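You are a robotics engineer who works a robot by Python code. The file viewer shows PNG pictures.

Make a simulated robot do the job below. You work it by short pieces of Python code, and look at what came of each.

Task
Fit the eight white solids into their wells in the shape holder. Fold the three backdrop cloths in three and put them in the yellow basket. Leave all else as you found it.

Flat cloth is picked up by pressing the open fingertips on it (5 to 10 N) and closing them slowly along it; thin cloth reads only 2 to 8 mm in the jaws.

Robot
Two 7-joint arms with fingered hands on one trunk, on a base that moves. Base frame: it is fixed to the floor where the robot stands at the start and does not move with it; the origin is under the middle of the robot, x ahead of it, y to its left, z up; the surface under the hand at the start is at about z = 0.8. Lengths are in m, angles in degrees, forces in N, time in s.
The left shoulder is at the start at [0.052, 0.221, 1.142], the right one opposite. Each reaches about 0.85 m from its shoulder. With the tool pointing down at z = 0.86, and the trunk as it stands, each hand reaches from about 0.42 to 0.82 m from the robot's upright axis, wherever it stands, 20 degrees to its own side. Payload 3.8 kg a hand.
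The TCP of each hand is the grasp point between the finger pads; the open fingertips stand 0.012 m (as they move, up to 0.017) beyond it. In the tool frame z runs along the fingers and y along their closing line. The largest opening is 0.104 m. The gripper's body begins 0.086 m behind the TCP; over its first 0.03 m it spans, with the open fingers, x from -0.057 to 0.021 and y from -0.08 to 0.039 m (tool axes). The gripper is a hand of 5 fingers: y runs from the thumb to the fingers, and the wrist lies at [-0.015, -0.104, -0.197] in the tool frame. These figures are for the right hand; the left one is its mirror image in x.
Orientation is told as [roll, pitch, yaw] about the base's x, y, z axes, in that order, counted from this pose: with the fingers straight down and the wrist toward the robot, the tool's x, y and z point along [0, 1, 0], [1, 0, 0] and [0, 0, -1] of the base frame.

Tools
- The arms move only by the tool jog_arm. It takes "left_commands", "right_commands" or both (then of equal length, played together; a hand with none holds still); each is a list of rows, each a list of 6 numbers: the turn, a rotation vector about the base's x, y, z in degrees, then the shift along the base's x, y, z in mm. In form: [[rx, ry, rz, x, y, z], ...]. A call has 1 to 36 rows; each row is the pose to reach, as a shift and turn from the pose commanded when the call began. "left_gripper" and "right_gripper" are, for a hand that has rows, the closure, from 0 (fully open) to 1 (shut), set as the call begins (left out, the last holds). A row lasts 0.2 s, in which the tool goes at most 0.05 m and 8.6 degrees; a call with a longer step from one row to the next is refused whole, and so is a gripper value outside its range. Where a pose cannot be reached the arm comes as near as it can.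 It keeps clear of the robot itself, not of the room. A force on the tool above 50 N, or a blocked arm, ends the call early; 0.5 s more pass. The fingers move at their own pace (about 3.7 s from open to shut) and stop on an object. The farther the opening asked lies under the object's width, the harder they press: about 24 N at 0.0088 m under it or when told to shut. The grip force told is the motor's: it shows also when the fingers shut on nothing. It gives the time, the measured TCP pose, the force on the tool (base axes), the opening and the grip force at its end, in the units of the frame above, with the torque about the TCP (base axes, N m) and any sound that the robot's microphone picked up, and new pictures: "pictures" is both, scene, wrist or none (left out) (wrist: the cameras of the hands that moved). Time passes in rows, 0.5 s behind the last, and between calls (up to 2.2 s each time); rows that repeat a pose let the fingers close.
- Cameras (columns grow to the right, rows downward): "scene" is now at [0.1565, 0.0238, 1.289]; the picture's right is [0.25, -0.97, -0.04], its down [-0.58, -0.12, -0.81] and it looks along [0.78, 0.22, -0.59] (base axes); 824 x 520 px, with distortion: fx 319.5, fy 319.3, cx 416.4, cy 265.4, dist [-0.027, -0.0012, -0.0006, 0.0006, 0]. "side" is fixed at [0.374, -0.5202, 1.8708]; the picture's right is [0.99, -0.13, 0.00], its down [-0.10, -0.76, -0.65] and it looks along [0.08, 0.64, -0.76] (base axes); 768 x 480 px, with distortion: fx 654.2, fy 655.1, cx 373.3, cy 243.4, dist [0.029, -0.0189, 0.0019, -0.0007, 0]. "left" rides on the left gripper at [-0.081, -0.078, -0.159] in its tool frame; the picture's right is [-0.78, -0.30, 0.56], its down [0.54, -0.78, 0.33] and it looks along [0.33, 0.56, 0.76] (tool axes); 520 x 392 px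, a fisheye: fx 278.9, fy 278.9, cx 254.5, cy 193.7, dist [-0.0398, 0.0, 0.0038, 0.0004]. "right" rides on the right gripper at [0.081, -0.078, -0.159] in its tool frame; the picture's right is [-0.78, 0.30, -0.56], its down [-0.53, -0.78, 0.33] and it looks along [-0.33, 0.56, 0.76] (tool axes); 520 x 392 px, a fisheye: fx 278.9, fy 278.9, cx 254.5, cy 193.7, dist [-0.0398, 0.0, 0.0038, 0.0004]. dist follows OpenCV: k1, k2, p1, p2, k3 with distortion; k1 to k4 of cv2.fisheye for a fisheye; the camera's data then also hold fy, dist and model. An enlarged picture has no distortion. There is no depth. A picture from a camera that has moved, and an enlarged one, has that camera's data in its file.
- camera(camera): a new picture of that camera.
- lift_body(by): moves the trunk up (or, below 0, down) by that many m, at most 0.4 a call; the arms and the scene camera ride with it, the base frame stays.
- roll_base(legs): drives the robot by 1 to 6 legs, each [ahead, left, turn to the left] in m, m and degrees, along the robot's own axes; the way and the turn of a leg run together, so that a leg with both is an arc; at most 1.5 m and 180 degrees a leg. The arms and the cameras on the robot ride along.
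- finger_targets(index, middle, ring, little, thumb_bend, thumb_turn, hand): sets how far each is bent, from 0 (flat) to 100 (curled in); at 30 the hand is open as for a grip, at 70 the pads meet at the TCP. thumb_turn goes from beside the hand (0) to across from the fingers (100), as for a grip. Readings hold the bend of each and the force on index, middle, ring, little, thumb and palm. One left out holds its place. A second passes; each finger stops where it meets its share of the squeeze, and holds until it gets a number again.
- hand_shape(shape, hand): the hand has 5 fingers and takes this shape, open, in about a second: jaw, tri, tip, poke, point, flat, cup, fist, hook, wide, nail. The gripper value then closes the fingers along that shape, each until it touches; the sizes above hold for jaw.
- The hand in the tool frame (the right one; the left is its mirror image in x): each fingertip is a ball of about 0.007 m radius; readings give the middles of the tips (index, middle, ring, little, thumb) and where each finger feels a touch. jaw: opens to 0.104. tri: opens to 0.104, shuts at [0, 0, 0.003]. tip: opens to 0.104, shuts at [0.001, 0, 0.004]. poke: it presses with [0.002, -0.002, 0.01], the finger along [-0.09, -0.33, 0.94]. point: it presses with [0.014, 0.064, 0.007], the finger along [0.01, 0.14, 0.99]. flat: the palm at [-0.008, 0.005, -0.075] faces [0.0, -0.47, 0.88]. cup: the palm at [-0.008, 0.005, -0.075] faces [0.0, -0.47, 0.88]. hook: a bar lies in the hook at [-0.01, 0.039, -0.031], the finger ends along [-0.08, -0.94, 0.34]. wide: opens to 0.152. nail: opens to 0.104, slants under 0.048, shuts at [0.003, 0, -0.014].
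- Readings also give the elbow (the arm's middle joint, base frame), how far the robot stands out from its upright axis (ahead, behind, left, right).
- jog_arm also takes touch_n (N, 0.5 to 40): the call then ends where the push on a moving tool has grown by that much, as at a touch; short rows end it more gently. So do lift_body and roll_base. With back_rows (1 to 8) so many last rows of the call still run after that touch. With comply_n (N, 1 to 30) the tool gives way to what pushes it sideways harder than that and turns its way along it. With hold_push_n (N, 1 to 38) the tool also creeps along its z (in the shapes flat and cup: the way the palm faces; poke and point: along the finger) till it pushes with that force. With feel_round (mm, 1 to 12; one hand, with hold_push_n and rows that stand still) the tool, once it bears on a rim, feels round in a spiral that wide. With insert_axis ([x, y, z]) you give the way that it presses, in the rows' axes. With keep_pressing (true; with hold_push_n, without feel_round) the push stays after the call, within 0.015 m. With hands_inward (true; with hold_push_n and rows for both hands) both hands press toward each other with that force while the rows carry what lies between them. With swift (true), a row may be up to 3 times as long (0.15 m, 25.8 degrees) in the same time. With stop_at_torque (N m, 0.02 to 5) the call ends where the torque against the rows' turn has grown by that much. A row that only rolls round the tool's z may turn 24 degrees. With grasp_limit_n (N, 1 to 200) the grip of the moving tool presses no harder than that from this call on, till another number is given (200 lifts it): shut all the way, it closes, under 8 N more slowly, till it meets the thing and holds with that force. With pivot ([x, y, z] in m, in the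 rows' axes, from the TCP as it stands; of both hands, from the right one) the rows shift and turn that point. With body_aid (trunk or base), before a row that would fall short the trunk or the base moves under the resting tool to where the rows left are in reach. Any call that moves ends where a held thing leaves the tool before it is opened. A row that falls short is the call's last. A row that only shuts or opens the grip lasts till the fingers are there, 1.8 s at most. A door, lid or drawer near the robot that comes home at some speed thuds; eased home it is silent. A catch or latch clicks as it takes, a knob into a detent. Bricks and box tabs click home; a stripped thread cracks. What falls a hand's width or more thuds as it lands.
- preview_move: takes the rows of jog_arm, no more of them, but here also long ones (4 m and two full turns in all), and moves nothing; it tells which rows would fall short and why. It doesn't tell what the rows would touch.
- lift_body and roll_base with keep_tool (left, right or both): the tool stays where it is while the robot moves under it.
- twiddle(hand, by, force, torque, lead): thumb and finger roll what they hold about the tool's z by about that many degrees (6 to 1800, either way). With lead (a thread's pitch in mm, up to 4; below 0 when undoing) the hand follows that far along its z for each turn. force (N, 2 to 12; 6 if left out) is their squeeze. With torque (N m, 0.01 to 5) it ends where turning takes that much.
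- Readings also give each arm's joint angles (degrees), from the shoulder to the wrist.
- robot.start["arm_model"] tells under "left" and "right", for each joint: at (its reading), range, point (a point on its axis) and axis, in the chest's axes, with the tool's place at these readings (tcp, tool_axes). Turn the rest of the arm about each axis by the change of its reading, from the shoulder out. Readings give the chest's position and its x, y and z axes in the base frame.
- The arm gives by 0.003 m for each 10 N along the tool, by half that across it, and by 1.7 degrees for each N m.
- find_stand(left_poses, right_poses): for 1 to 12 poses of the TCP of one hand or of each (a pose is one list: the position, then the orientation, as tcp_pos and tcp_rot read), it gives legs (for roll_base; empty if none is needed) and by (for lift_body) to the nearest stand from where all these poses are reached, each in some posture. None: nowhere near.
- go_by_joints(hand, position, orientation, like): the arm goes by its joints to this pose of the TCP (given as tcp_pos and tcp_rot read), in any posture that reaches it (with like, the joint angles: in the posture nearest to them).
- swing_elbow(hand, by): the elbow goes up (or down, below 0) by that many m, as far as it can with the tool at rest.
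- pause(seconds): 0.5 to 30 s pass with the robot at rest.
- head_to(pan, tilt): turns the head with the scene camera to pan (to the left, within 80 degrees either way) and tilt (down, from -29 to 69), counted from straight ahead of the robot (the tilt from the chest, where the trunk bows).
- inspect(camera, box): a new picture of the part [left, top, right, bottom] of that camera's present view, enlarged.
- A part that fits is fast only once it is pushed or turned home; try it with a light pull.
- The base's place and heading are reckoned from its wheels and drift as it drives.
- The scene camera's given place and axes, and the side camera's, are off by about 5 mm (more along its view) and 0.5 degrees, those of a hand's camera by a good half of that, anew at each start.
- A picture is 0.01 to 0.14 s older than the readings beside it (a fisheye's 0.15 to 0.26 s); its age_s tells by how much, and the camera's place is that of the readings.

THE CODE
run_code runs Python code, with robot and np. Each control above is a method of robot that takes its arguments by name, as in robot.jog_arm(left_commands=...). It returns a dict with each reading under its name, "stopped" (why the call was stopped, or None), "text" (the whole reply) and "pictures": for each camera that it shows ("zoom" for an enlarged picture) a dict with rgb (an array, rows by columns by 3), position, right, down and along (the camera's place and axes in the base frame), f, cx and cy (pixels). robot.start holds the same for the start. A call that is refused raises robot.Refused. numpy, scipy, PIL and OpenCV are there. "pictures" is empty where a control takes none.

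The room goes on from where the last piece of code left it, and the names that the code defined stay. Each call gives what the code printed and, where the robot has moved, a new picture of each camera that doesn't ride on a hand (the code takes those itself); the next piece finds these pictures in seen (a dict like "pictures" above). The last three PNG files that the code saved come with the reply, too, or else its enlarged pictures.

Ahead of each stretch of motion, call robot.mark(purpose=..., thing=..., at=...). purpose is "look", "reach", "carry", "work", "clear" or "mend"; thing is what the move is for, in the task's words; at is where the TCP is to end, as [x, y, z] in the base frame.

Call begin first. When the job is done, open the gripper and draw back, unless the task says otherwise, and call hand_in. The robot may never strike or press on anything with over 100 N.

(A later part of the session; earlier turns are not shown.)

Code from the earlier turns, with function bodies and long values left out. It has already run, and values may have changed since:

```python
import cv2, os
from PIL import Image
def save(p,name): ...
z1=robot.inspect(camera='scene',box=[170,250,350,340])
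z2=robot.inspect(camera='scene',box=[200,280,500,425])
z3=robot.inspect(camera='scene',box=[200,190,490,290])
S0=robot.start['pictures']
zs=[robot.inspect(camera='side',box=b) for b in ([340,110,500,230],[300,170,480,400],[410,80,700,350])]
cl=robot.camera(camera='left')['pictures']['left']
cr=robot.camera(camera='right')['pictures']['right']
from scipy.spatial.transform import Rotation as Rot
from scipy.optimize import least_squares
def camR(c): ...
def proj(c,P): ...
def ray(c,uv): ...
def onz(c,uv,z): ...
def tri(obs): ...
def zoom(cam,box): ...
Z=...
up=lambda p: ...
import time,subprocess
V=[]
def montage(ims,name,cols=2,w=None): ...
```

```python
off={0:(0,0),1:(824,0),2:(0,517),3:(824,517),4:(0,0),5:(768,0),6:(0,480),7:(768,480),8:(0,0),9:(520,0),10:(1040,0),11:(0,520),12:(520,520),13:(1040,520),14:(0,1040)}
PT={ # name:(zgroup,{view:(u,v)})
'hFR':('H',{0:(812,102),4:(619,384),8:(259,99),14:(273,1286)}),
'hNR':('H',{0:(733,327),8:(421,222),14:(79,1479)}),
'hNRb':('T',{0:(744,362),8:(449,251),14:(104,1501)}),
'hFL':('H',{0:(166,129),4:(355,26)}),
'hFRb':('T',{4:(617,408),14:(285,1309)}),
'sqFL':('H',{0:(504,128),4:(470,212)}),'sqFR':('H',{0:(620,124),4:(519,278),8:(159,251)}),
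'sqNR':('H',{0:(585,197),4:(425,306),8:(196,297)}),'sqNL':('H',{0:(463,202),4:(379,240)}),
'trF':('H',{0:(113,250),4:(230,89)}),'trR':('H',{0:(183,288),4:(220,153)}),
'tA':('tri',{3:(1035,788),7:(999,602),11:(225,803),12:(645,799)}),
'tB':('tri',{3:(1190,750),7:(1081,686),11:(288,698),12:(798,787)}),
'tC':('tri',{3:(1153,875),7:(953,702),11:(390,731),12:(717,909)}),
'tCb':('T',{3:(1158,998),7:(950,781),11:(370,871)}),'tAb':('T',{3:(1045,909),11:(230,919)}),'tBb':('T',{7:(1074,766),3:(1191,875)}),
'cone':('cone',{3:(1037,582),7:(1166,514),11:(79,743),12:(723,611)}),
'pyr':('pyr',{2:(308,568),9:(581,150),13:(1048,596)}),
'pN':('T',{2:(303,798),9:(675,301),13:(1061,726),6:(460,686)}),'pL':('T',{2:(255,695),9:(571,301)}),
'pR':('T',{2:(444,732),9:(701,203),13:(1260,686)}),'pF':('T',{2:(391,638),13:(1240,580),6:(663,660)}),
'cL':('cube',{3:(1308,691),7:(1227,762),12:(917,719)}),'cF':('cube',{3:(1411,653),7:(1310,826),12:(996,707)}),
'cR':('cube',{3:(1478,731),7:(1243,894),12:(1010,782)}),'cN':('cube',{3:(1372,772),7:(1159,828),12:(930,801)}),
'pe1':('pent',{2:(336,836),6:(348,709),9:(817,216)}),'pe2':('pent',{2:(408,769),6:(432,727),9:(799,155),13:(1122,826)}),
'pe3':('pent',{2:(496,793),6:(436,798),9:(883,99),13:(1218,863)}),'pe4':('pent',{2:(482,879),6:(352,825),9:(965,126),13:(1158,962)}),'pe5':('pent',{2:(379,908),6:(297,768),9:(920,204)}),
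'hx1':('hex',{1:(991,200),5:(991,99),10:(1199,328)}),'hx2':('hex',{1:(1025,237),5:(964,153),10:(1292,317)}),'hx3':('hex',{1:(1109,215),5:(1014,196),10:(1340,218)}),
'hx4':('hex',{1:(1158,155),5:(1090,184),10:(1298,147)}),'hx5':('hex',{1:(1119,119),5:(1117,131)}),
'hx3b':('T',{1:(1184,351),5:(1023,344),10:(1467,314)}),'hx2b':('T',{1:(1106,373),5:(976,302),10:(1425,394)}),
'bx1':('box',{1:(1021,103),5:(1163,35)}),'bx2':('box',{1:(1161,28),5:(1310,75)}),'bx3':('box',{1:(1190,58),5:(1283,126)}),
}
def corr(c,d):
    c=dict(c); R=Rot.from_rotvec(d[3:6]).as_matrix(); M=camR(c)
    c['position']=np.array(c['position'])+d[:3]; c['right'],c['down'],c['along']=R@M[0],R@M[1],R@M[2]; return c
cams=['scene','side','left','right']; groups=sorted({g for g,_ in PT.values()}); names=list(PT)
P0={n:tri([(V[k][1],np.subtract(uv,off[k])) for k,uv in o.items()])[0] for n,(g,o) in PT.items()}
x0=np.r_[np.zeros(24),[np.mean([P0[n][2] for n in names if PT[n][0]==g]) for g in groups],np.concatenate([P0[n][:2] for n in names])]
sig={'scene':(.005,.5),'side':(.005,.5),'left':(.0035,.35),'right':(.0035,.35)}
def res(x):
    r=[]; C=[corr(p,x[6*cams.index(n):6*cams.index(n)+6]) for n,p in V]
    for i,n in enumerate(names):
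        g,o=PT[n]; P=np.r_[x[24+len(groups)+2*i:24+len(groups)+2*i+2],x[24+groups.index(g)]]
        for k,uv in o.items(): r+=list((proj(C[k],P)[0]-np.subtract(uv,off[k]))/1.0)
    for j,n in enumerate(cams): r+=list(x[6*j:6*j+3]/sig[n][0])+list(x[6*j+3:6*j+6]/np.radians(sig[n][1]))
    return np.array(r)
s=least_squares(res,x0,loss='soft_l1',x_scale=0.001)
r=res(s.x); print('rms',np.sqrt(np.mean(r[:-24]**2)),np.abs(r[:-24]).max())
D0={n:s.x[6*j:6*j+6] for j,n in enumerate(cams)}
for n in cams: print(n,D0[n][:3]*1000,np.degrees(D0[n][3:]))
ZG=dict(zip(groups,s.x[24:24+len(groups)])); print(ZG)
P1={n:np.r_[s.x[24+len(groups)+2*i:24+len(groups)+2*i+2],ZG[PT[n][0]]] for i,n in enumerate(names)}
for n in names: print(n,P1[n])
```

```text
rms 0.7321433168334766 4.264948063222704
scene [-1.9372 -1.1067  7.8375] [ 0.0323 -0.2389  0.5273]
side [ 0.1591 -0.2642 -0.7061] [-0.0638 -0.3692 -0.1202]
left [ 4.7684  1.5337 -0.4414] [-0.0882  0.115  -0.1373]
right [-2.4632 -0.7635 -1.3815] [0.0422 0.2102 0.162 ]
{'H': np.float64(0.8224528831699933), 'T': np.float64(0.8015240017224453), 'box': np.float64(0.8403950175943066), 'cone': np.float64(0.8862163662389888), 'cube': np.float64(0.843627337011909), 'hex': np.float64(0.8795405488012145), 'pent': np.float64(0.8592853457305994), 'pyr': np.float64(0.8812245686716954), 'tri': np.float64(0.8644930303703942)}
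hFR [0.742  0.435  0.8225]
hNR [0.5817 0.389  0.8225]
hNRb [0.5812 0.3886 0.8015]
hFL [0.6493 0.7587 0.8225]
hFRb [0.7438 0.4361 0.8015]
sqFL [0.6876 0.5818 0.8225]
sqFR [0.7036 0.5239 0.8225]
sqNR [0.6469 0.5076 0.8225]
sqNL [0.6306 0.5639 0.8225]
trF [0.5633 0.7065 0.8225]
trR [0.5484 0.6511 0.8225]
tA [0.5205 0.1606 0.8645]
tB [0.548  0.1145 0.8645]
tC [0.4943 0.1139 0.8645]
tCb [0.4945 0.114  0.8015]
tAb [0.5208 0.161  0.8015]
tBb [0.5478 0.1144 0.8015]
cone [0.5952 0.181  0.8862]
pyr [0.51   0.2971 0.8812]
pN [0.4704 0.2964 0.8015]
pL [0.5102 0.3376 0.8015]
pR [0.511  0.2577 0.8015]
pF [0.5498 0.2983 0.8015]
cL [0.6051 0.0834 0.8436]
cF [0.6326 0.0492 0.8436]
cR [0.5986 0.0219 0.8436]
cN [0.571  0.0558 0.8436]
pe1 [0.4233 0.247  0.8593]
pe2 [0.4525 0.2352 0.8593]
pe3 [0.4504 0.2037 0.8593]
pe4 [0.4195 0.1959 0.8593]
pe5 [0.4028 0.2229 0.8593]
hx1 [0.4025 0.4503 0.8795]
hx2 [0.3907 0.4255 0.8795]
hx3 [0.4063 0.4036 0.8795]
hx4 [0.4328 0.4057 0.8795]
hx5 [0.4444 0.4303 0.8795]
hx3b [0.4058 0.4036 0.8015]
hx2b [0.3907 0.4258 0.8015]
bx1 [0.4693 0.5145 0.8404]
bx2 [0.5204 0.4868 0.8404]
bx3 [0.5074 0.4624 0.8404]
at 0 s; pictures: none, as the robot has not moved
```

```python
from scipy.ndimage import map_coordinates, gaussian_filter
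def Rz(a): return Rot.from_euler('z',a,degrees=True).as_matrix()
def ngon(n,r,a0=0): a=np.radians(a0+360/n*np.arange(n)); return np.stack([r*np.cos(a),r*np.sin(a)],1)
def rect(a,b): return np.array([[a,b],[-a,b],[-a,-b],[a,-b]])/2
def outline(kind,d):
    if kind in('tri','pent','hex'): return ngon({'tri':3,'pent':5,'hex':6}[kind],d[0])
    if kind in('cyl','cone'): return ngon(48,d[0])
    if kind in('cube','pyr'): return rect(d[0],d[0])
    return rect(d[0],d[1])
def solid_mesh(kind,d):
    o=outline(kind,d); h=d[-1]; n=len(o); k=0.03 if kind in('pyr','cone') else 1
    Vt=np.r_[np.c_[o,np.zeros(n)],np.c_[o*k,np.full(n,h)]]
    N=[]
    for i in range(n):
        v=np.cross(Vt[(i+1)%n]-Vt[i],Vt[n+i]-Vt[i]); N.append(v/np.linalg.norm(v))
    N+= [np.array([0,0,-1.]),np.array([0,0,1.])]
    E=[]
    for i in range(n):
        E.append((i,(i+1)%n,i,n,True)); E.append((i,n+i,(i-1)%n,i,n<10))
        if k==1: E.append((n+i,n+(i+1)%n,i,n+1,True))
    return Vt,np.array(N),E
def solid_samples(kind,d,R,p,campos):
    """list of (i,j,s,sil,sign) edge samples"""
    Vt,N,E=solid_mesh(kind,d); c=R.T@(campos-p); out=[]
    for i,j,f,g,sharp in E:
        a=N[f]@(c-Vt[i])>0; b=N[g]@(c-Vt[i])>0
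        if not(a or b): continue
        sil=a!=b
        if not sil and not sharp: continue
        L=np.linalg.norm(Vt[i]-Vt[j]); m=max(1,int(L/0.004))
        for s_ in ((np.arange(m)+.5)/m*.84+.08): out.append((i,j,s_,sil))
    return np.array(out)
_gc={}
def smooth(p):
    k=id(p['rgb'])
    if k not in _gc:
        if len(_gc)>40: _gc.clear()
        _gc[k]=(p['rgb'],gaussian_filter(p['rgb'].astype(np.float32),(1,1,0)))
    return _gc[k][1]
def profile(p,uv,nrm,rng):
    im=smooth(p); t=np.arange(-rng-1,rng+1.01,.5); q=uv[:,None,:]+t[None,:,None]*nrm[:,None,:]
    v=np.stack([map_coordinates(im[...,c],[q[...,1],q[...,0]],order=1,mode='nearest') for c in range(3)],-1)
    H,W=im.shape[:2]; ok=(q[...,0].min(1)>1)&(q[...,0].max(1)<W-2)&(q[...,1].min(1)>1)&(q[...,1].max(1)<H-2)
    return t,v,ok
def peak(t,g):
    k=np.clip(g.argmax(1),1,g.shape[1]-2); i=np.arange(len(g)); a,b,c=g[i,k-1],g[i,k],g[i,k+1]
    den=a-2*b+c; dd=np.where(np.abs(den)>1e-6,.5*(a-c)/np.where(np.abs(den)>1e-6,den,1),0)
    return t[k]+np.clip(dd,-1,1)*.5,b,(g.argmax(1)>0)&(g.argmax(1)<g.shape[1]-1)
def match_solid(c,kind,d,R,p,rng,inner=True,thr=12):
    S=solid_samples(kind,d,R,p,c['position']); Vt=solid_mesh(kind,d)[0]@R.T+p
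    i,j=S[:,0].astype(int),S[:,1].astype(int); P=Vt[i]+(Vt[j]-Vt[i])*S[:,2:3]
    uv=proj(c,P); tg=proj(c,P+(Vt[j]-Vt[i])*.01)-uv; tg/=np.linalg.norm(tg,axis=1,keepdims=True)+1e-12
    nrm=np.c_[tg[:,1],-tg[:,0]]; ctr=proj(c,Vt.mean(0))[0]; nrm*=np.sign(((uv-ctr)*nrm).sum(1))[:,None]
    t,v,ok=profile(c,uv,nrm,rng); w=v.min(-1); g=w[:,:-4]-w[:,4:]; t2=t[2:-2]
    sil=S[:,3]>0; g=np.where(sil[:,None],g,np.abs(g))
    o,b,ok2=peak(t2,g); ok&=ok2&(b>np.where(sil,thr,thr*.7))
    # inside must be whitish
    kk=np.clip(np.round((o-t[0])/.5).astype(int)-5,0,len(t)-1); vi=v[np.arange(len(v)),kk]
    ok&=(vi.min(1)>85)&(vi.max(1)-vi.min(1)<45)
    if not inner: ok&=sil
    return dict(i=i[ok],j=j[ok],s=S[ok,2:3],uv=(uv+nrm*o[:,None])[ok],n=nrm[ok],alluv=uv)
def res_solid(c,m,Vt):
    if len(m['i'])==0: return np.zeros(0)
    P=Vt[m['i']]+(Vt[m['j']]-Vt[m['i']])*m['s']; return ((proj(c,P)-m['uv'])*m['n']).sum(1)
def ang(v): return np.degrees(np.arctan2(v[1],v[0]))
zt=ZG['T']
def cen(ns): return np.mean([P1[n][:2] for n in ns],0)
SOL={}
c_=cen(['tA','tB','tC']); SOL['tri']=dict(xy=c_,yaw=ang(P1['tA'][:2]-c_),d=[.031,.063])
c_=cen(['pe%d'%i for i in range(1,6)]); SOL['pent']=dict(xy=c_,yaw=ang(P1['pe1'][:2]-c_),d=[.0268,.058])
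c_=cen(['hx1','hx4']); SOL['hex']=dict(xy=c_,yaw=ang(P1['hx1'][:2]-c_),d=[.027,.078])
SOL['cube']=dict(xy=cen(['cL','cF','cR','cN']),yaw=ang(P1['cF']-P1['cR']),d=[.0437,.043])
SOL['pyr']=dict(xy=cen(['pN','pL','pR','pF']),yaw=ang(P1['pL']-P1['pN']),d=[.0565,.080])
SOL['box']=dict(xy=cen(['bx1','bx3']),yaw=ang(P1['bx2']-P1['bx1']),d=[.058,.028,.039])
SOL['cone']=dict(xy=P1['cone'][:2],yaw=0,d=[.029,.085])
VC=[corr(p,D0[n]) for n,p in V]
pc,e=tri([(VC[2],[106,840-517]),(VC[6],[250,560-480]),(VC[9],[708-520,335])]); print(pc,e)
SOL['cyl']=dict(xy=pc[:2],yaw=0,d=[.022,pc[2]-zt])
SV={'tri':[3,7,11,12],'pent':[2,6,9,13],'hex':[1,5,10],'cube':[3,7,12,11],'pyr':[2,9,13],'box':[0,1,4,5],'cone':[3,7,11,12],'cyl':[1,2,6,9]}
for k,o in SOL.items():
    for rng in (8,4,3):
        M=[(v,match_solid(VC[v],k,o['d'],Rz(o['yaw']),np.r_[o['xy'],zt],rng)) for v in SV[k]]
        def f(x):
            Vt=solid_mesh(k,x[3:])[0]@Rz(x[2]*1000).T+np.r_[x[:2],zt]
            return np.concatenate([res_solid(VC[v],m,Vt) for v,m in M]+[[(x[2]*1000-o['yaw'])*(100 if k in('cyl','cone') else .01)]])
        s=least_squares(f,np.r_[o['xy'],o['yaw']/1000,o['d']],loss='cauchy',x_scale=.001)
        o['xy'],o['yaw'],o['d']=s.x[:2],s.x[2]*1000,s.x[3:]
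    print(k,o,'n',len(s.fun),'med',np.median(np.abs(s.fun)))
```

```text
[0.3933 0.3047 0.8794] [np.float64(0.4), np.float64(0.4), np.float64(0.4)]
tri {'xy': array([0.5209, 0.13  ]), 'yaw': np.float64(90.53964741404111), 'd': array([0.0311, 0.0632])} n 297 med 0.21845621890764846
pent {'xy': array([0.4296, 0.2211]), 'yaw': np.float64(103.98918379113034), 'd': array([0.0271, 0.0581])} n 355 med 0.19557391837059931
hex {'xy': array([0.4174, 0.4278]), 'yaw': np.float64(124.30205504407701), 'd': array([0.027 , 0.0784])} n 337 med 0.14626562693402712
cube {'xy': array([0.6016, 0.0528]), 'yaw': np.float64(39.0142617426727), 'd': array([0.0442, 0.0424])} n 336 med 0.20213353627275438
pyr {'xy': array([0.5102, 0.2975]), 'yaw': np.float64(46.30461875157977), 'd': array([0.0563, 0.0803])} n 314 med 0.23115374583641402
box {'xy': array([0.4882, 0.4889]), 'yaw': np.float64(-28.64391162838789), 'd': array([0.0581, 0.0282, 0.0386])} n 252 med 0.2349082238932092
cone {'xy': array([0.5951, 0.1811]), 'yaw': np.float64(0.00018609424476560482), 'd': array([0.0291, 0.0855])} n 298 med 0.30196011583483745
cyl {'xy': array([0.3938, 0.3054]), 'yaw': np.float64(2.6608444965812023e-05), 'd': array([0.022 , 0.0782])} n 422 med 0.2051963128587881
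at 0 s; pictures: none, as the robot has not moved
```

```python
psi=ang(P1['hFL']-P1['hFR'])-90; print(psi, ang(P1['hFR']-P1['hNR']), np.linalg.norm(P1['hFL']-P1['hFR']),np.linalg.norm(P1['hNR']-P1['hFR']))
def ortho(c,org,yaw,xr,yr,z,res=.0004):
    """top view: up = +x' , left = +y'"""
    xs=np.arange(xr[1],xr[0],-res); ys=np.arange(yr[1],yr[0],-res); Y,X=np.meshgrid(ys,xs)
    P=np.c_[X.ravel(),Y.ravel(),np.zeros(X.size)]@Rz(yaw).T+np.r_[org[0],org[1],z]
    uv=proj(c,P).reshape(X.shape+(2,)).astype(np.float32)
    return cv2.remap(c['rgb'],uv[...,0],uv[...,1],cv2.INTER_CUBIC)
HC=(P1['hFL']+P1['hNR'])/2; print(HC)
a=[ortho(VC[k],HC,psi,(-.1,.1),(-.18,.18),ZG['H'],.00025) for k in (0,4)]
montage(a,'a.png',1)
```

```text
15.978503171986944 16.011756639576657 0.33668292983826115 0.1667689897856911
[0.6155 0.5739 0.8225]
at 0 s; pictures: a.png
```

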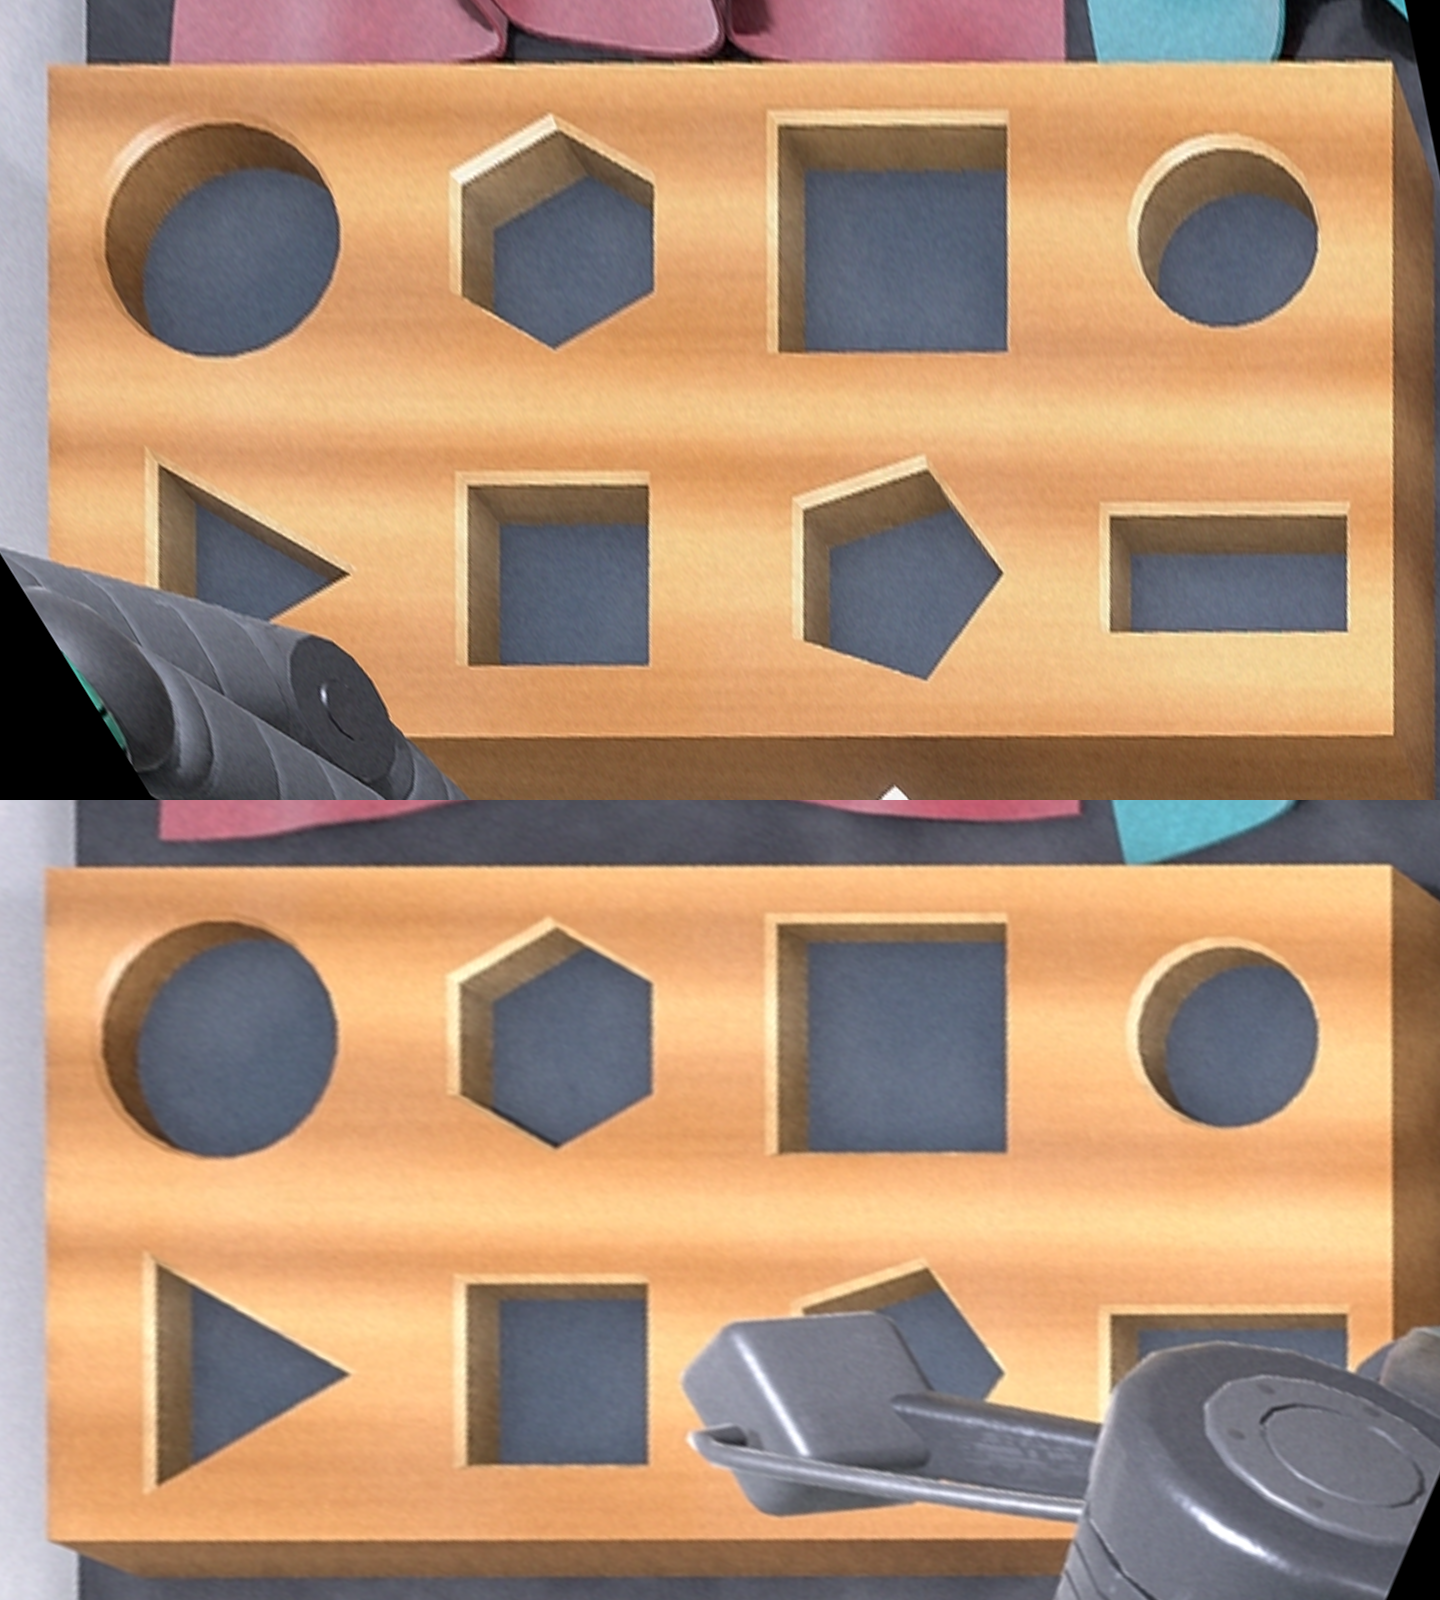

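```python
psi=16.0; RT=Rz(psi)
toT=lambda p: np.asarray(p)@RT
frT=lambda p: np.asarray(p,float)@RT.T
SC=corr(S0['scene'],D0['scene']); SD=corr(S0['side'],D0['side']); CL=corr(cl,D0['left']); CR=corr(cr,D0['right'])
print('holder',toT(HC))
for k,o in SOL.items(): print(k,toT(np.r_[o['xy'],zt]),o['yaw']-psi)
print('table', toT(onz(SC,[[529,426],[67,436],[467,219],[238,228]],zt)))
print('wall foot',toT(onz(SD,[[170,375],[285,340]],0)))
W=[('scene',zoom('scene',[130,80,330,200])),('scene',zoom('scene',[330,70,530,190])),('side',zoom('side',[410,0,610,130])),('side',zoom('side',[580,100,768,260]))]
montage([p['rgb'] for n,p in W],'a.png')
montage([zoom('side',[150,200,400,480])['rgb'],zoom('scene',[60,380,560,520])['rgb']],'b.png',1)
```

```text
holder [0.7498 0.382  0.8225]
tri [ 0.5366 -0.0187  0.8015] 74.53964741404111
pent [0.4739 0.0941 0.8015] 87.98918379113034
hex [0.5192 0.2962 0.8015] 108.30205504407701
cube [ 0.5929 -0.1151  0.8015] 23.0142617426727
pyr [0.5725 0.1454 0.8015] 30.304618751579767
box [0.6041 0.3354 0.8015] -44.64391162838789
cone [0.622  0.0101 0.8015] -15.999813905755234
cyl [0.4627 0.185  0.8015] -15.999973391555034
table [[ 0.4036 -0.1828  0.8015]
 [ 0.4053  0.5632  0.8015]
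 [ 1.0914 -0.1881  0.8015]
 [ 1.0976  0.5749  0.8015]]
wall foot [[ 0.0461  0.5954 -0.    ]
 [ 0.4217  0.5732 -0.    ]]
at 0 s; pictures: a.png, b.png
```

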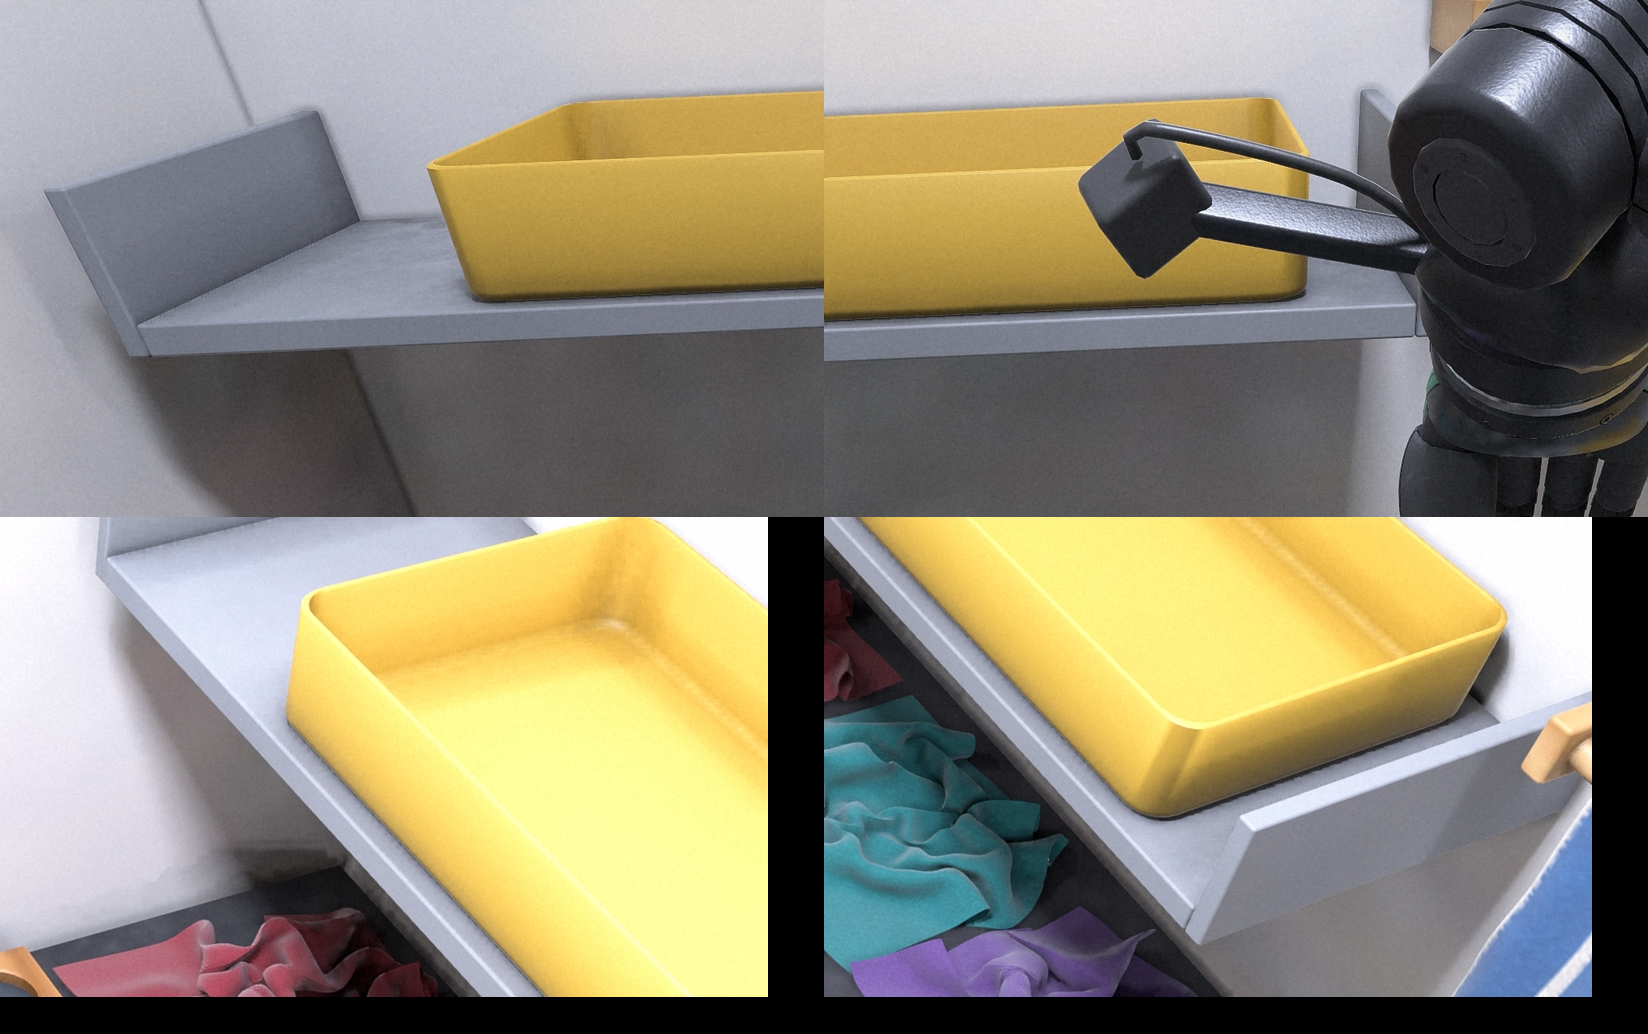

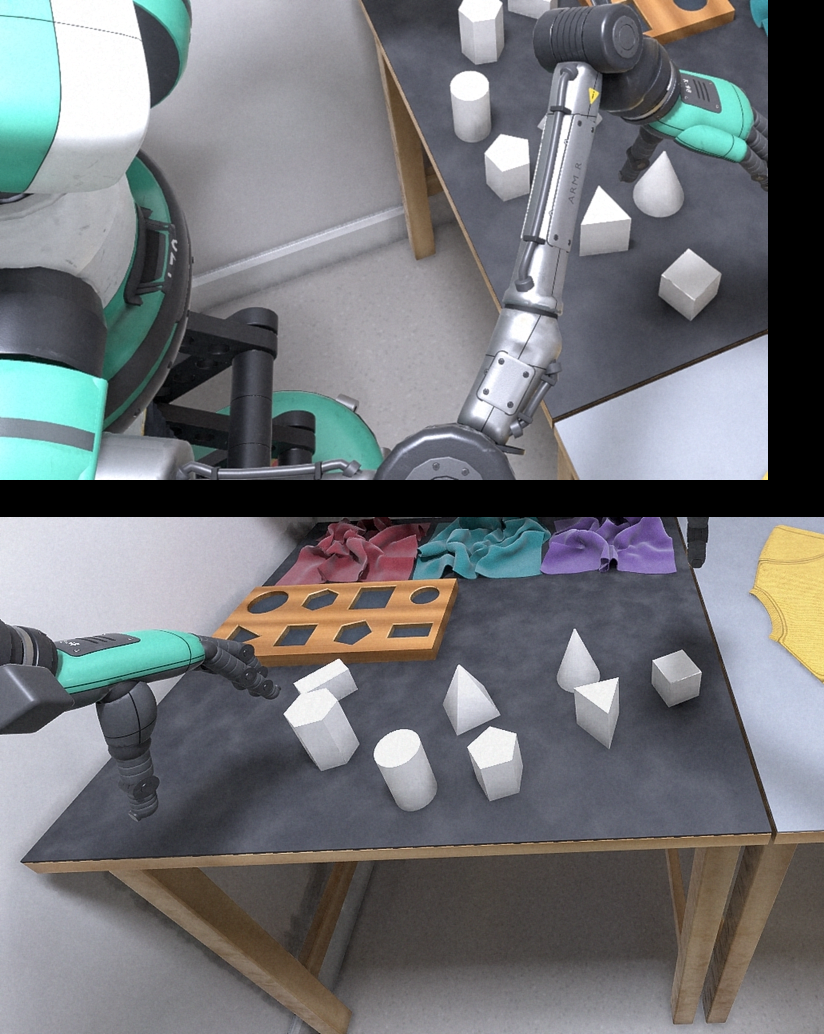

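```python
WC=[corr(p,D0[n]) for n,p in W]
def T2(obs):
    p,e=tri(obs); return toT(p),e
print('shelf front left top inner',T2([(WC[0],[139,325]),(WC[2],[107,557-517])]))
print('shelf front left bottom outer',T2([(WC[0],[130,356]),(WC[2],[97,574-517])]))
print('shelf back left',T2([(WC[0],[360,220]),(WC[2],[525,518-517])]))
print('basket FL top',T2([(WC[0],[430,165]),(WC[2],[303,600-517])]))
print('basket FL bottom',T2([(WC[0],[476,299]),(WC[2],[287,720-517])]))
print('basket BR top',T2([(WC[1],[1272-824,98]),(WC[3],[1506-824,615-517])]))
print('basket FR bottom',T2([(WC[1],[1304-824,294]),(WC[3],[1150-824,816-517])]))
print('shelf FR',T2([(WC[1],[1416-824,305]),(WC[3],[1192-824,908-517])]))
zb=zoom('side',[150,200,400,480]); zb=corr(zb,D0['side'])
print(toT(onz(zb,[[200,310],[400,247],[425,258]],0)))
print(toT(onz(SC,[[225,265],[303,265],[386,262],[468,260],[460,222]],zt)))
A=ortho(SD,[0,0],psi,(.35,1.15),(-.25,.62),zt,.001); B=ortho(SC,[0,0],psi,(.35,1.15),(-.25,.62),zt,.001)
montage([A,B],'a.png')
```

```text
shelf front left top inner (array([0.8627, 0.5341, 1.1113]), [np.float64(0.7), np.float64(0.7)])
shelf front left bottom outer (array([0.8637, 0.5474, 1.094 ]), [np.float64(0.4), np.float64(0.4)])
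shelf back left (array([1.149 , 0.5408, 1.0907]), [np.float64(21.1), np.float64(21.1)])
basket FL top (array([0.8788, 0.3538, 1.1811]), [np.float64(0.3), np.float64(0.3)])
basket FL bottom (array([0.8784, 0.3525, 1.1116]), [np.float64(2.1), np.float64(2.1)])
basket BR top (array([ 1.0905, -0.0929,  1.1822]), [np.float64(1.4), np.float64(1.4)])
basket FR bottom (array([ 0.8802, -0.0943,  1.1148]), [np.float64(1.0), np.float64(1.0)])
shelf FR (array([ 0.8639, -0.1525,  1.1101]), [np.float64(0.0), np.float64(0.0)])
[[0.0352 0.5773 0.    ]
 [0.416  0.5599 0.    ]
 [0.452  0.518  0.    ]]
[[ 0.8814  0.517   0.8015]
 [ 0.8658  0.2923  0.8015]
 [ 0.8639  0.0652  0.8015]
 [ 0.8575 -0.156   0.8015]
 [ 1.0728 -0.1627  0.8015]]
at 0 s; pictures: a.png
```

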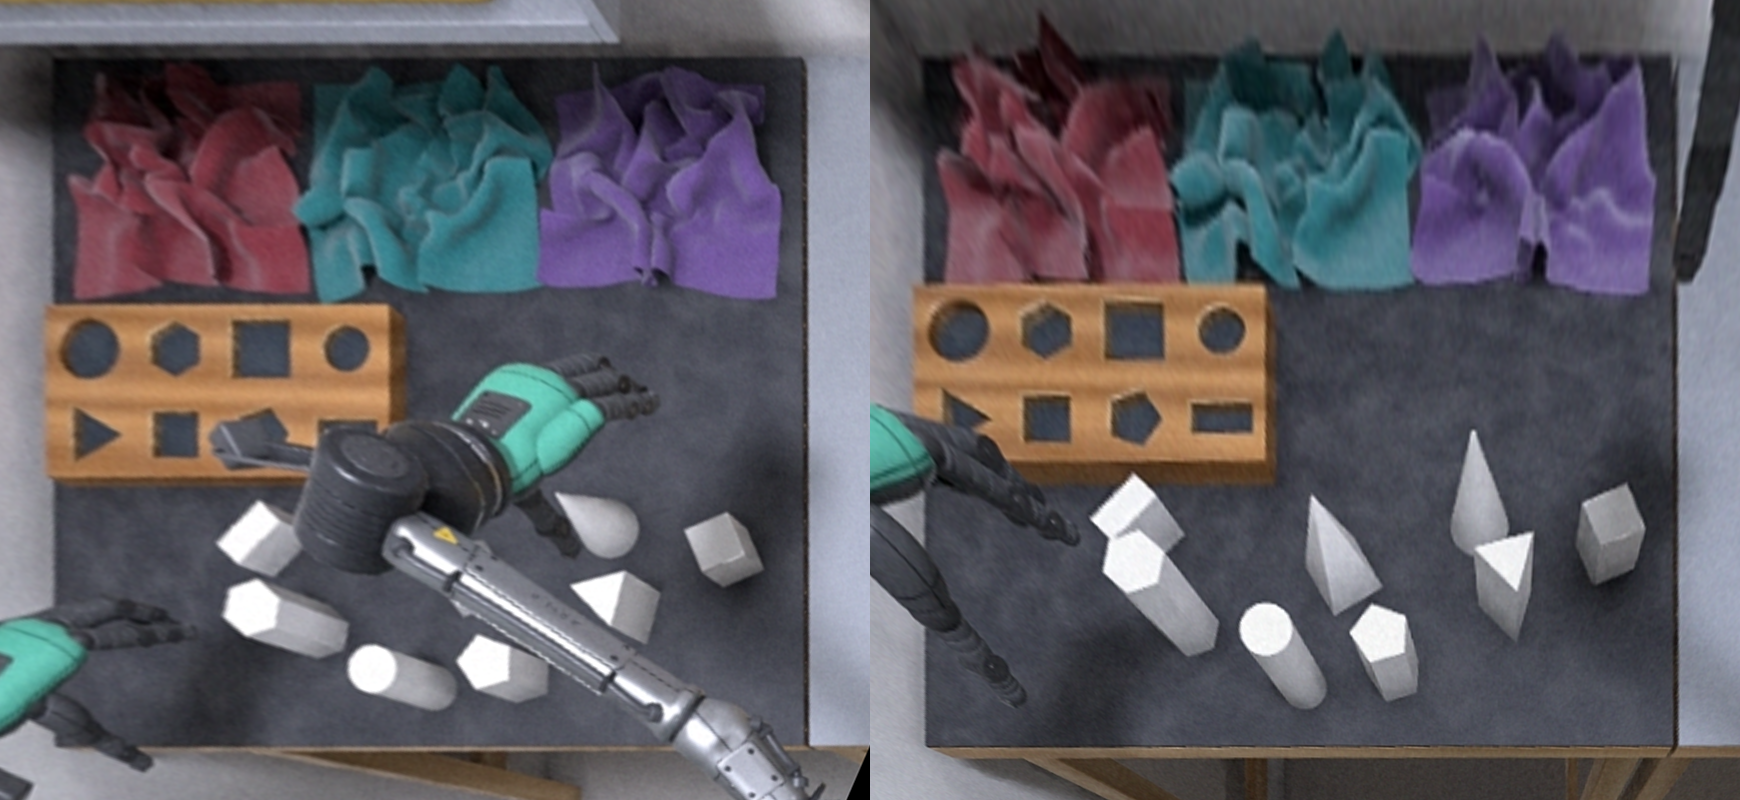

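```python
AM=robot.start['arm_model']
R0=np.array([[0,1,0],[1,0,0],[0,0,-1.]]).T   # columns = tool axes in base
def rpy2R(r): return Rot.from_euler('xyz',r,degrees=True).as_matrix()@R0
def R2rpy(R): return Rot.from_matrix(R@R0.T).as_euler('xyz',degrees=True)
def rod(a,t):
    K=np.array([[0,-a[2],a[1]],[a[2],0,-a[0]],[-a[1],a[0],0]]); return np.eye(3)+np.sin(t)*K+(1-np.cos(t))*K@K
def fk(h,q):
    m=AM[h]; R=np.eye(3); t=np.zeros(3); pts=[];axs=[]
    for i in range(7):
        a=np.array(m['axis'][i]); a=a/np.linalg.norm(a); p=np.array(m['point'][i])
        pts.append(R@p+t); axs.append(R@a)
        Ri=rod(a,np.radians(q[i]-m['at'][i])); t=R@(p-Ri@p)+t; R=R@Ri
    return R@np.array(m['tcp'])+t, R@np.array(m['tool_axes']).T, np.array(pts), np.array(axs)
def ik(h,p,R,q0,qref=None,it=60):
    q=np.array(q0,float); lim=np.array(AM[h]['range'])
    for _ in range(it):
        pp,RR,pts,axs=fk(h,q); e=np.r_[p-pp,.25*Rot.from_matrix(R@RR.T).as_rotvec()]
        J=np.r_[np.cross(axs,pp-pts).T,.25*axs.T]; Ji=J.T@np.linalg.inv(J@J.T+1e-4*np.eye(6))
        dq=np.degrees(Ji@e)
        z=(q-lim.mean(1))/(lim[:,1]-lim[:,0])*2
        dq+=(np.eye(7)-Ji@J)@(-6*z**5 if qref is None else -6*z**5+.05*(qref-q))
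        dq*=min(1,15/np.abs(dq).max()); q=np.clip(q+dq,lim[:,0]+1,lim[:,1]-1)
    pp,RR,pts,axs=fk(h,q); e=np.r_[p-pp,.25*Rot.from_matrix(R@RR.T).as_rotvec()]
    return q,np.linalg.norm(e),pts
CH_R=np.array(robot.start['chest axes']).T; CH_p=np.array(robot.start['chest position'])
def toolT(yaw,tilt=0,pitch=0):
    """tool axes in table frame; tilt>0: wrist leans to the right; pitch>0: fingers point ahead"""
    return Rz(yaw)@Rot.from_euler('x',tilt,degrees=True).as_matrix()@Rot.from_euler('y',-pitch,degrees=True).as_matrix()@R0
def test(h,stand,pT,RTl,q0):
    x,y,hd,dz=stand; Rc=Rz(hd)@CH_R; pc=Rz(hd)@CH_p+[x,y,dz]
    q,e,pts=ik(h,Rc.T@(np.array(pT)-pc),Rc.T@RTl,q0); return q,e,pts@Rc.T+pc
poses={'box pick':([.604,.335,.83],45,0),'box put':([.708,.256,.84],0,0),'hex pick':([.519,.296,.87],18,0),'hex pickb':([.519,.296,.87],-42,0),'hex up':([.519,.296,.95],-42,0),'hex put':([.792,.424,.88],30,0),'hex putb':([.792,.424,.88],-30,0),
'cyl pick':([.463,.185,.87],-45,0),'cyl up':([.463,.185,.95],-45,0),'cyl put':([.792,.256,.88],0,0),'pent pick':([.474,.094,.85],-56,0),'pent up':([.474,.094,.94],-56,0),'pent put':([.708,.34,.86],-18,0),
'pyr pick':([.5725,.145,.84],30,0),'pyr pickb':([.5725,.145,.84],-60,0),'pyr put':([.792,.34,.85],0,0),'cone pick':([.622,.01,.84],-20,20),'cone put':([.792,.508,.85],5,20),
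'tri pick':([.537,-.019,.85],-45.5,20),'tri put':([.708,.508,.86],30,20),'cube pick':([.593,-.115,.83],-67,0),'cube pickb':([.593,-.115,.83],23,0),'cube put':([.708,.424,.84],0,0)}
qs=np.array([70,20,60,90,-40,-80,-40.])
for stand in ([.07,.03,0,.05],[.05,.03,-16,.05]):
    print(stand)
    for k,(p,yw,tl) in poses.items():
        q,e,pts=test('left',stand,p,toolT(yw,tl),qs); print('  %-10s'%k,q.round(0),'err %.4f'%e,'elbow',pts[3].round(2))
print(toT(onz(SD,[[262,320],[250,320]],.6)),toT(onz(SD,[[262,320]],.7)),onz(SD,[[278,330],[275,420]],.7),onz(SD,[[300,390],[385,460]],.25),onz(SD,[[163,360]],1.0))
```

```text
[0.07, 0.03, 0, 0.05]
  box pick   [ 20.   3.   1. 104. -22. -87.  39.] err 0.0000 elbow [0.21 0.27 0.91]
  box put    [ 37.   4.  -1.  82.   4. -74.   1.] err 0.0000 elbow [0.29 0.27 0.95]
  hex pick   [  4.   8.   2. 129.  -3. -90.  18.] err 0.0000 elbow [0.13 0.3  0.9 ]
  hex pickb  [ 10.  21.  12. 117.  48. -92. -36.] err 0.0000 elbow [0.16 0.36 0.92]
  hex up     [ 17.  32.  10. 122.  58. -96. -23.] err 0.0000 elbow [0.19 0.41 0.96]
  hex put    [ 69.  -1.  38.  43. -37. -59.   7.] err 0.0000 elbow [0.39 0.26 1.07]
  hex putb   [ 86.  21.  53.   3. -14. -60. -65.] err 0.0205 elbow [0.38 0.38 1.15]
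  cyl pick   [  2.  22.  -3. 133.  40. -87. -21.] err 0.0000 elbow [0.12 0.36 0.92]
  cyl up     [ 14.  35.  -6. 137.  52. -92.  -5.] err 0.0000 elbow [0.18 0.42 0.96]
  cyl put    [ 58.  -3.  10.  55.  -5. -67.  -7.] err 0.0000 elbow [0.36 0.24 1.03]
  pent pick  [ 11.  17. -20. 124.  35. -85. -23.] err 0.0000 elbow [0.16 0.33 0.91]
  pent up    [ 26.  26. -24. 130.  47. -93.  -7.] err 0.0000 elbow [0.23 0.37 0.95]
  pent put   [ 45.  -0.  24.  75.   9. -81. -40.] err 0.0000 elbow [0.32 0.26 0.98]
  pyr pick   [ 19.  -1. -24. 108. -26. -94.  47.] err 0.0000 elbow [0.2  0.24 0.91]
  pyr pickb  [ 25.  15. -13. 101.  44. -86. -39.] err 0.0000 elbow [0.23 0.32 0.93]
  pyr put    [ 63.  -3.  32.  47. -13. -61. -24.] err 0.0000 elbow [0.37 0.25 1.04]
  cone pick  [ 38.  -1. -44.  88. -12. -82.  17.] err 0.0000 elbow [0.28 0.22 0.95]
  cone put   [ 76.  12.  42.  18. -40. -42. -23.] err 0.0002 elbow [0.39 0.33 1.1 ]
  tri pick   [ 24.   2. -44. 108.  -4. -80.  -6.] err 0.0000 elbow [0.22 0.24 0.92]
  tri put    [ 55.   0.  31.  61. -41. -65.  -2.] err 0.0000 elbow [0.35 0.27 1.01]
  cube pick  [ 50.  -3. -48.  70.  42. -66. -22.] err 0.0000 elbow [0.33 0.21 0.99]
  cube pickb [ 54. -16. -63.  61.  -3. -93.  83.] err 0.0000 elbow [0.33 0.14 1.01]
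  cube put   [ 49.  -1.  37.  71.  -3. -73. -36.] err 0.0000 elbow [0.33 0.26 0.99]
[0.05, 0.03, -16, 0.05]
  box pick   [ 14.   1.  23. 112. -22. -86.  33.] err 0.0000 elbow [0.22 0.23 0.9 ]
  box put    [ 31.   1.  26.  93.  -2. -77. -12.] err 0.0000 elbow [0.3  0.21 0.93]
  hex pick   [ -6.   7.  23. 136.   2. -89.  17.] err 0.0000 elbow [0.13 0.29 0.91]
  hex pickb  [   6.    7.   41.  123.   41. -103.  -48.] err 0.0001 elbow [0.18 0.28 0.9 ]
  hex up     [ 111.  -22.  108.  127.  -63.  -97. -131.] err 0.0089 elbow [0.4  0.07 1.24]
  hex put    [ 65.   6.  56.  60. -39. -62.  -6.] err 0.0000 elbow [0.42 0.21 1.05]
  hex putb   [ 76.  29.  61.  25. -11. -73. -70.] err 0.0000 elbow [0.43 0.32 1.11]
  cyl pick   [-15.  19.  20. 139.  44. -85. -23.] err 0.0000 elbow [0.11 0.35 0.93]
  cyl up     [ -8.  34.  24. 143.  56. -92.  -8.] err 0.0125 elbow [0.17 0.4  0.96]
  cyl put    [ 54.  -1.  36.  71. -15. -72. -19.] err 0.0000 elbow [0.38 0.18 1.  ]
  pent pick  [ -4.  20.   1. 132.  37. -84. -23.] err 0.0000 elbow [0.16 0.33 0.92]
  pent up    [  8.  33.   0. 139.  49. -93.  -7.] err 0.0000 elbow [0.23 0.37 0.95]
  pent put   [ 49.  -2.  54.  85.  -3. -87. -55.] err 0.0000 elbow [0.36 0.19 0.98]
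  pyr pick   [ 10.   1.  -6. 118. -27. -94.  44.] err 0.0000 elbow [0.2  0.22 0.9 ]
  pyr pickb  [ 12.  17.  10. 110.  44. -90. -41.] err 0.0000 elbow [0.23 0.3  0.92]
  pyr put    [ 60.   3.  53.  63. -18. -67. -34.] err 0.0000 elbow [0.4  0.2  1.02]
  cone pick  [ 26.   3. -24. 100. -18. -84.  11.] err 0.0000 elbow [0.27 0.2  0.92]
  cone put   [ 63.  17.  56.  46. -31. -52. -38.] err 0.0000 elbow [0.41 0.27 1.05]
  tri pick   [ 14.   7. -27. 118.  -7. -82.  -8.] err 0.0000 elbow [0.22 0.23 0.9 ]
  tri put    [ 53.   5.  54.  73. -44. -63. -14.] err 0.0000 elbow [0.38 0.22 1.  ]
  cube pick  [ 38.   6. -27.  84.  33. -74. -24.] err 0.0000 elbow [0.33 0.2  0.95]
  cube pickb [ 41.  -8. -39.  77. -22. -97.  72.] err 0.0000 elbow [0.31 0.13 0.96]
  cube put   [ 53.   2.  64.  80. -12. -77. -50.] err 0.0000 elbow [0.38 0.2  0.99]
[[0.3242 0.2677 0.6   ]
 [0.2989 0.2786 0.6   ]] [[0.3157 0.1991 0.7   ]] [[0.2813 0.249  0.7   ]
 [0.2685 0.0483 0.7   ]] [[0.298  0.3451 0.25  ]
 [0.4997 0.1237 0.25  ]] [[0.1322 0.0209 1.    ]]
at 0 s; pictures: none, as the robot has not moved
```

```python
zz=zoom('side',[120,270,420,480]); save(zz,'a.png'); zz=corr(zz,D0['side'])
print(zz['f'])
save(zoom('right',[0,300,200,392]),'b.png')
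save(zoom('left',[400,180,520,392]),'c.png')
```

```text
1504.2
at 0 s; pictures: a.png, b.png, c.png
```

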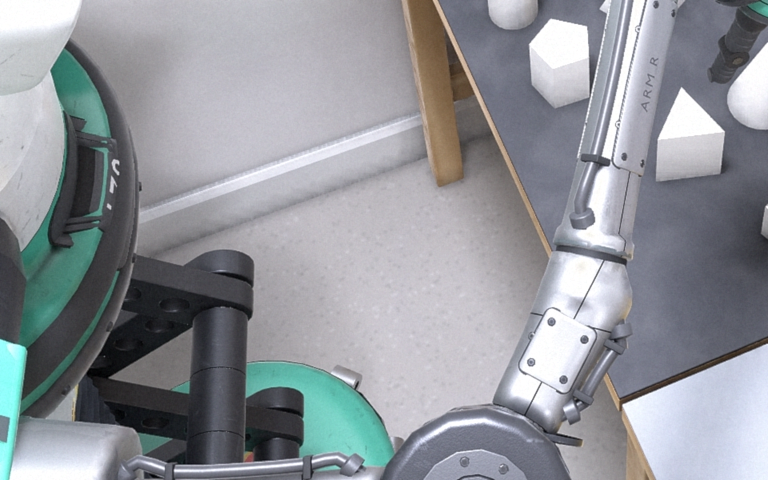

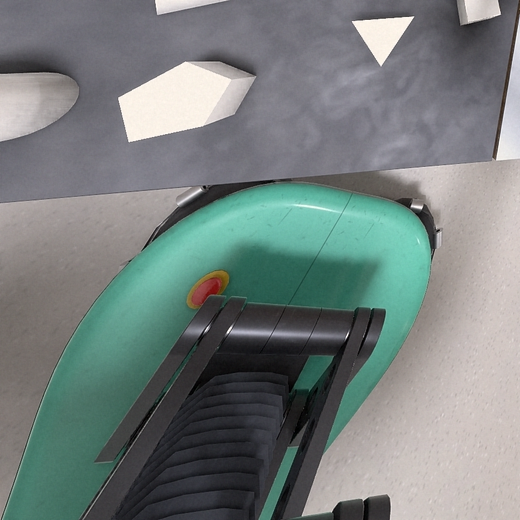

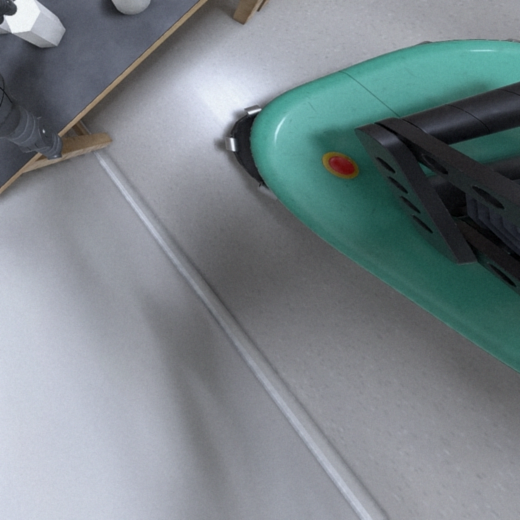

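```python
zr=corr(zoom('right',[0,300,200,392]),D0['right']); zl=corr(zoom('left',[400,180,520,392]),D0['left'])
print('estop',tri([(zr,[208,290]),(zl,[341,165])]))
print('lower knee left end',tri([(zr,[216,300]),(zl,[368,130]),(zz,[275,392])]))
print('upper knee right end',onz(zr,[[388,497]],.85),onz(zz,[[254,270]],.85),onz(zz,[[254,270]],.8),onz(zz,[[254,270]],.9))
print('base outline',onz(zl,[[250,140],[280,95],[350,68],[430,42],[270,195]],.25))
print(onz(zr,[[432,240],[300,183],[400,205],[190,215]],.25))
print(onz(zl,[[225,143],[253,105]],.1),onz(zr,[[442,238],[418,200]],.1))
print('legs',toT(onz(SC,[[485,519]],.3)),toT(onz(zb,[[425,258]],0)))
PL=[]
for k in ['box pick','cyl pick','cyl up','hex pick','hex put','cone put','tri put','cube pick','pent pick','pyr put']:
    p,yw,tl=poses[k]; PL.append(list(frT(p))+list(R2rpy(RT@toolT(yw,tl))))
r=robot.find_stand(left_poses=PL); print(r['text'])
```

```text
estop (array([0.0803, 0.1354, 0.2662]), [np.float64(0.6), np.float64(0.6)])
lower knee left end (array([0.1453, 0.12  , 0.4623]), [np.float64(12.2), np.float64(4.9), np.float64(16.8)])
upper knee right end [[ 0.2452 -0.0632  0.85  ]] [[0.1797 0.0476 0.85  ]] [[0.1702 0.0754 0.8   ]] [[0.1892 0.0197 0.9   ]]
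base outline [[ 0.1644  0.24    0.25  ]
 [ 0.2287  0.1232  0.25  ]
 [ 0.2302 -0.0171  0.25  ]
 [ 0.2238 -0.1454  0.25  ]
 [ 0.0598  0.2793  0.25  ]]
[[ 0.1834 -0.2301  0.25  ]
 [ 0.2337  0.108   0.25  ]
 [ 0.2325 -0.1158  0.25  ]
 [ 0.1612  0.239   0.25  ]]
[[0.1621 0.283  0.1   ]
 [0.2259 0.157  0.1   ]] [[ 0.1421 -0.3106  0.1   ]
 [ 0.2092 -0.1939  0.1   ]]
legs [[ 0.4205 -0.1648  0.3   ]] [[0.452 0.518 0.   ]]
legs: [[-0.075, 0.225, 0.0], [0.0, 0.0, -15.0]]
by: -0.2
at 0 s; pictures: scene, side, 035_zoom.png, 036_zoom.png
```

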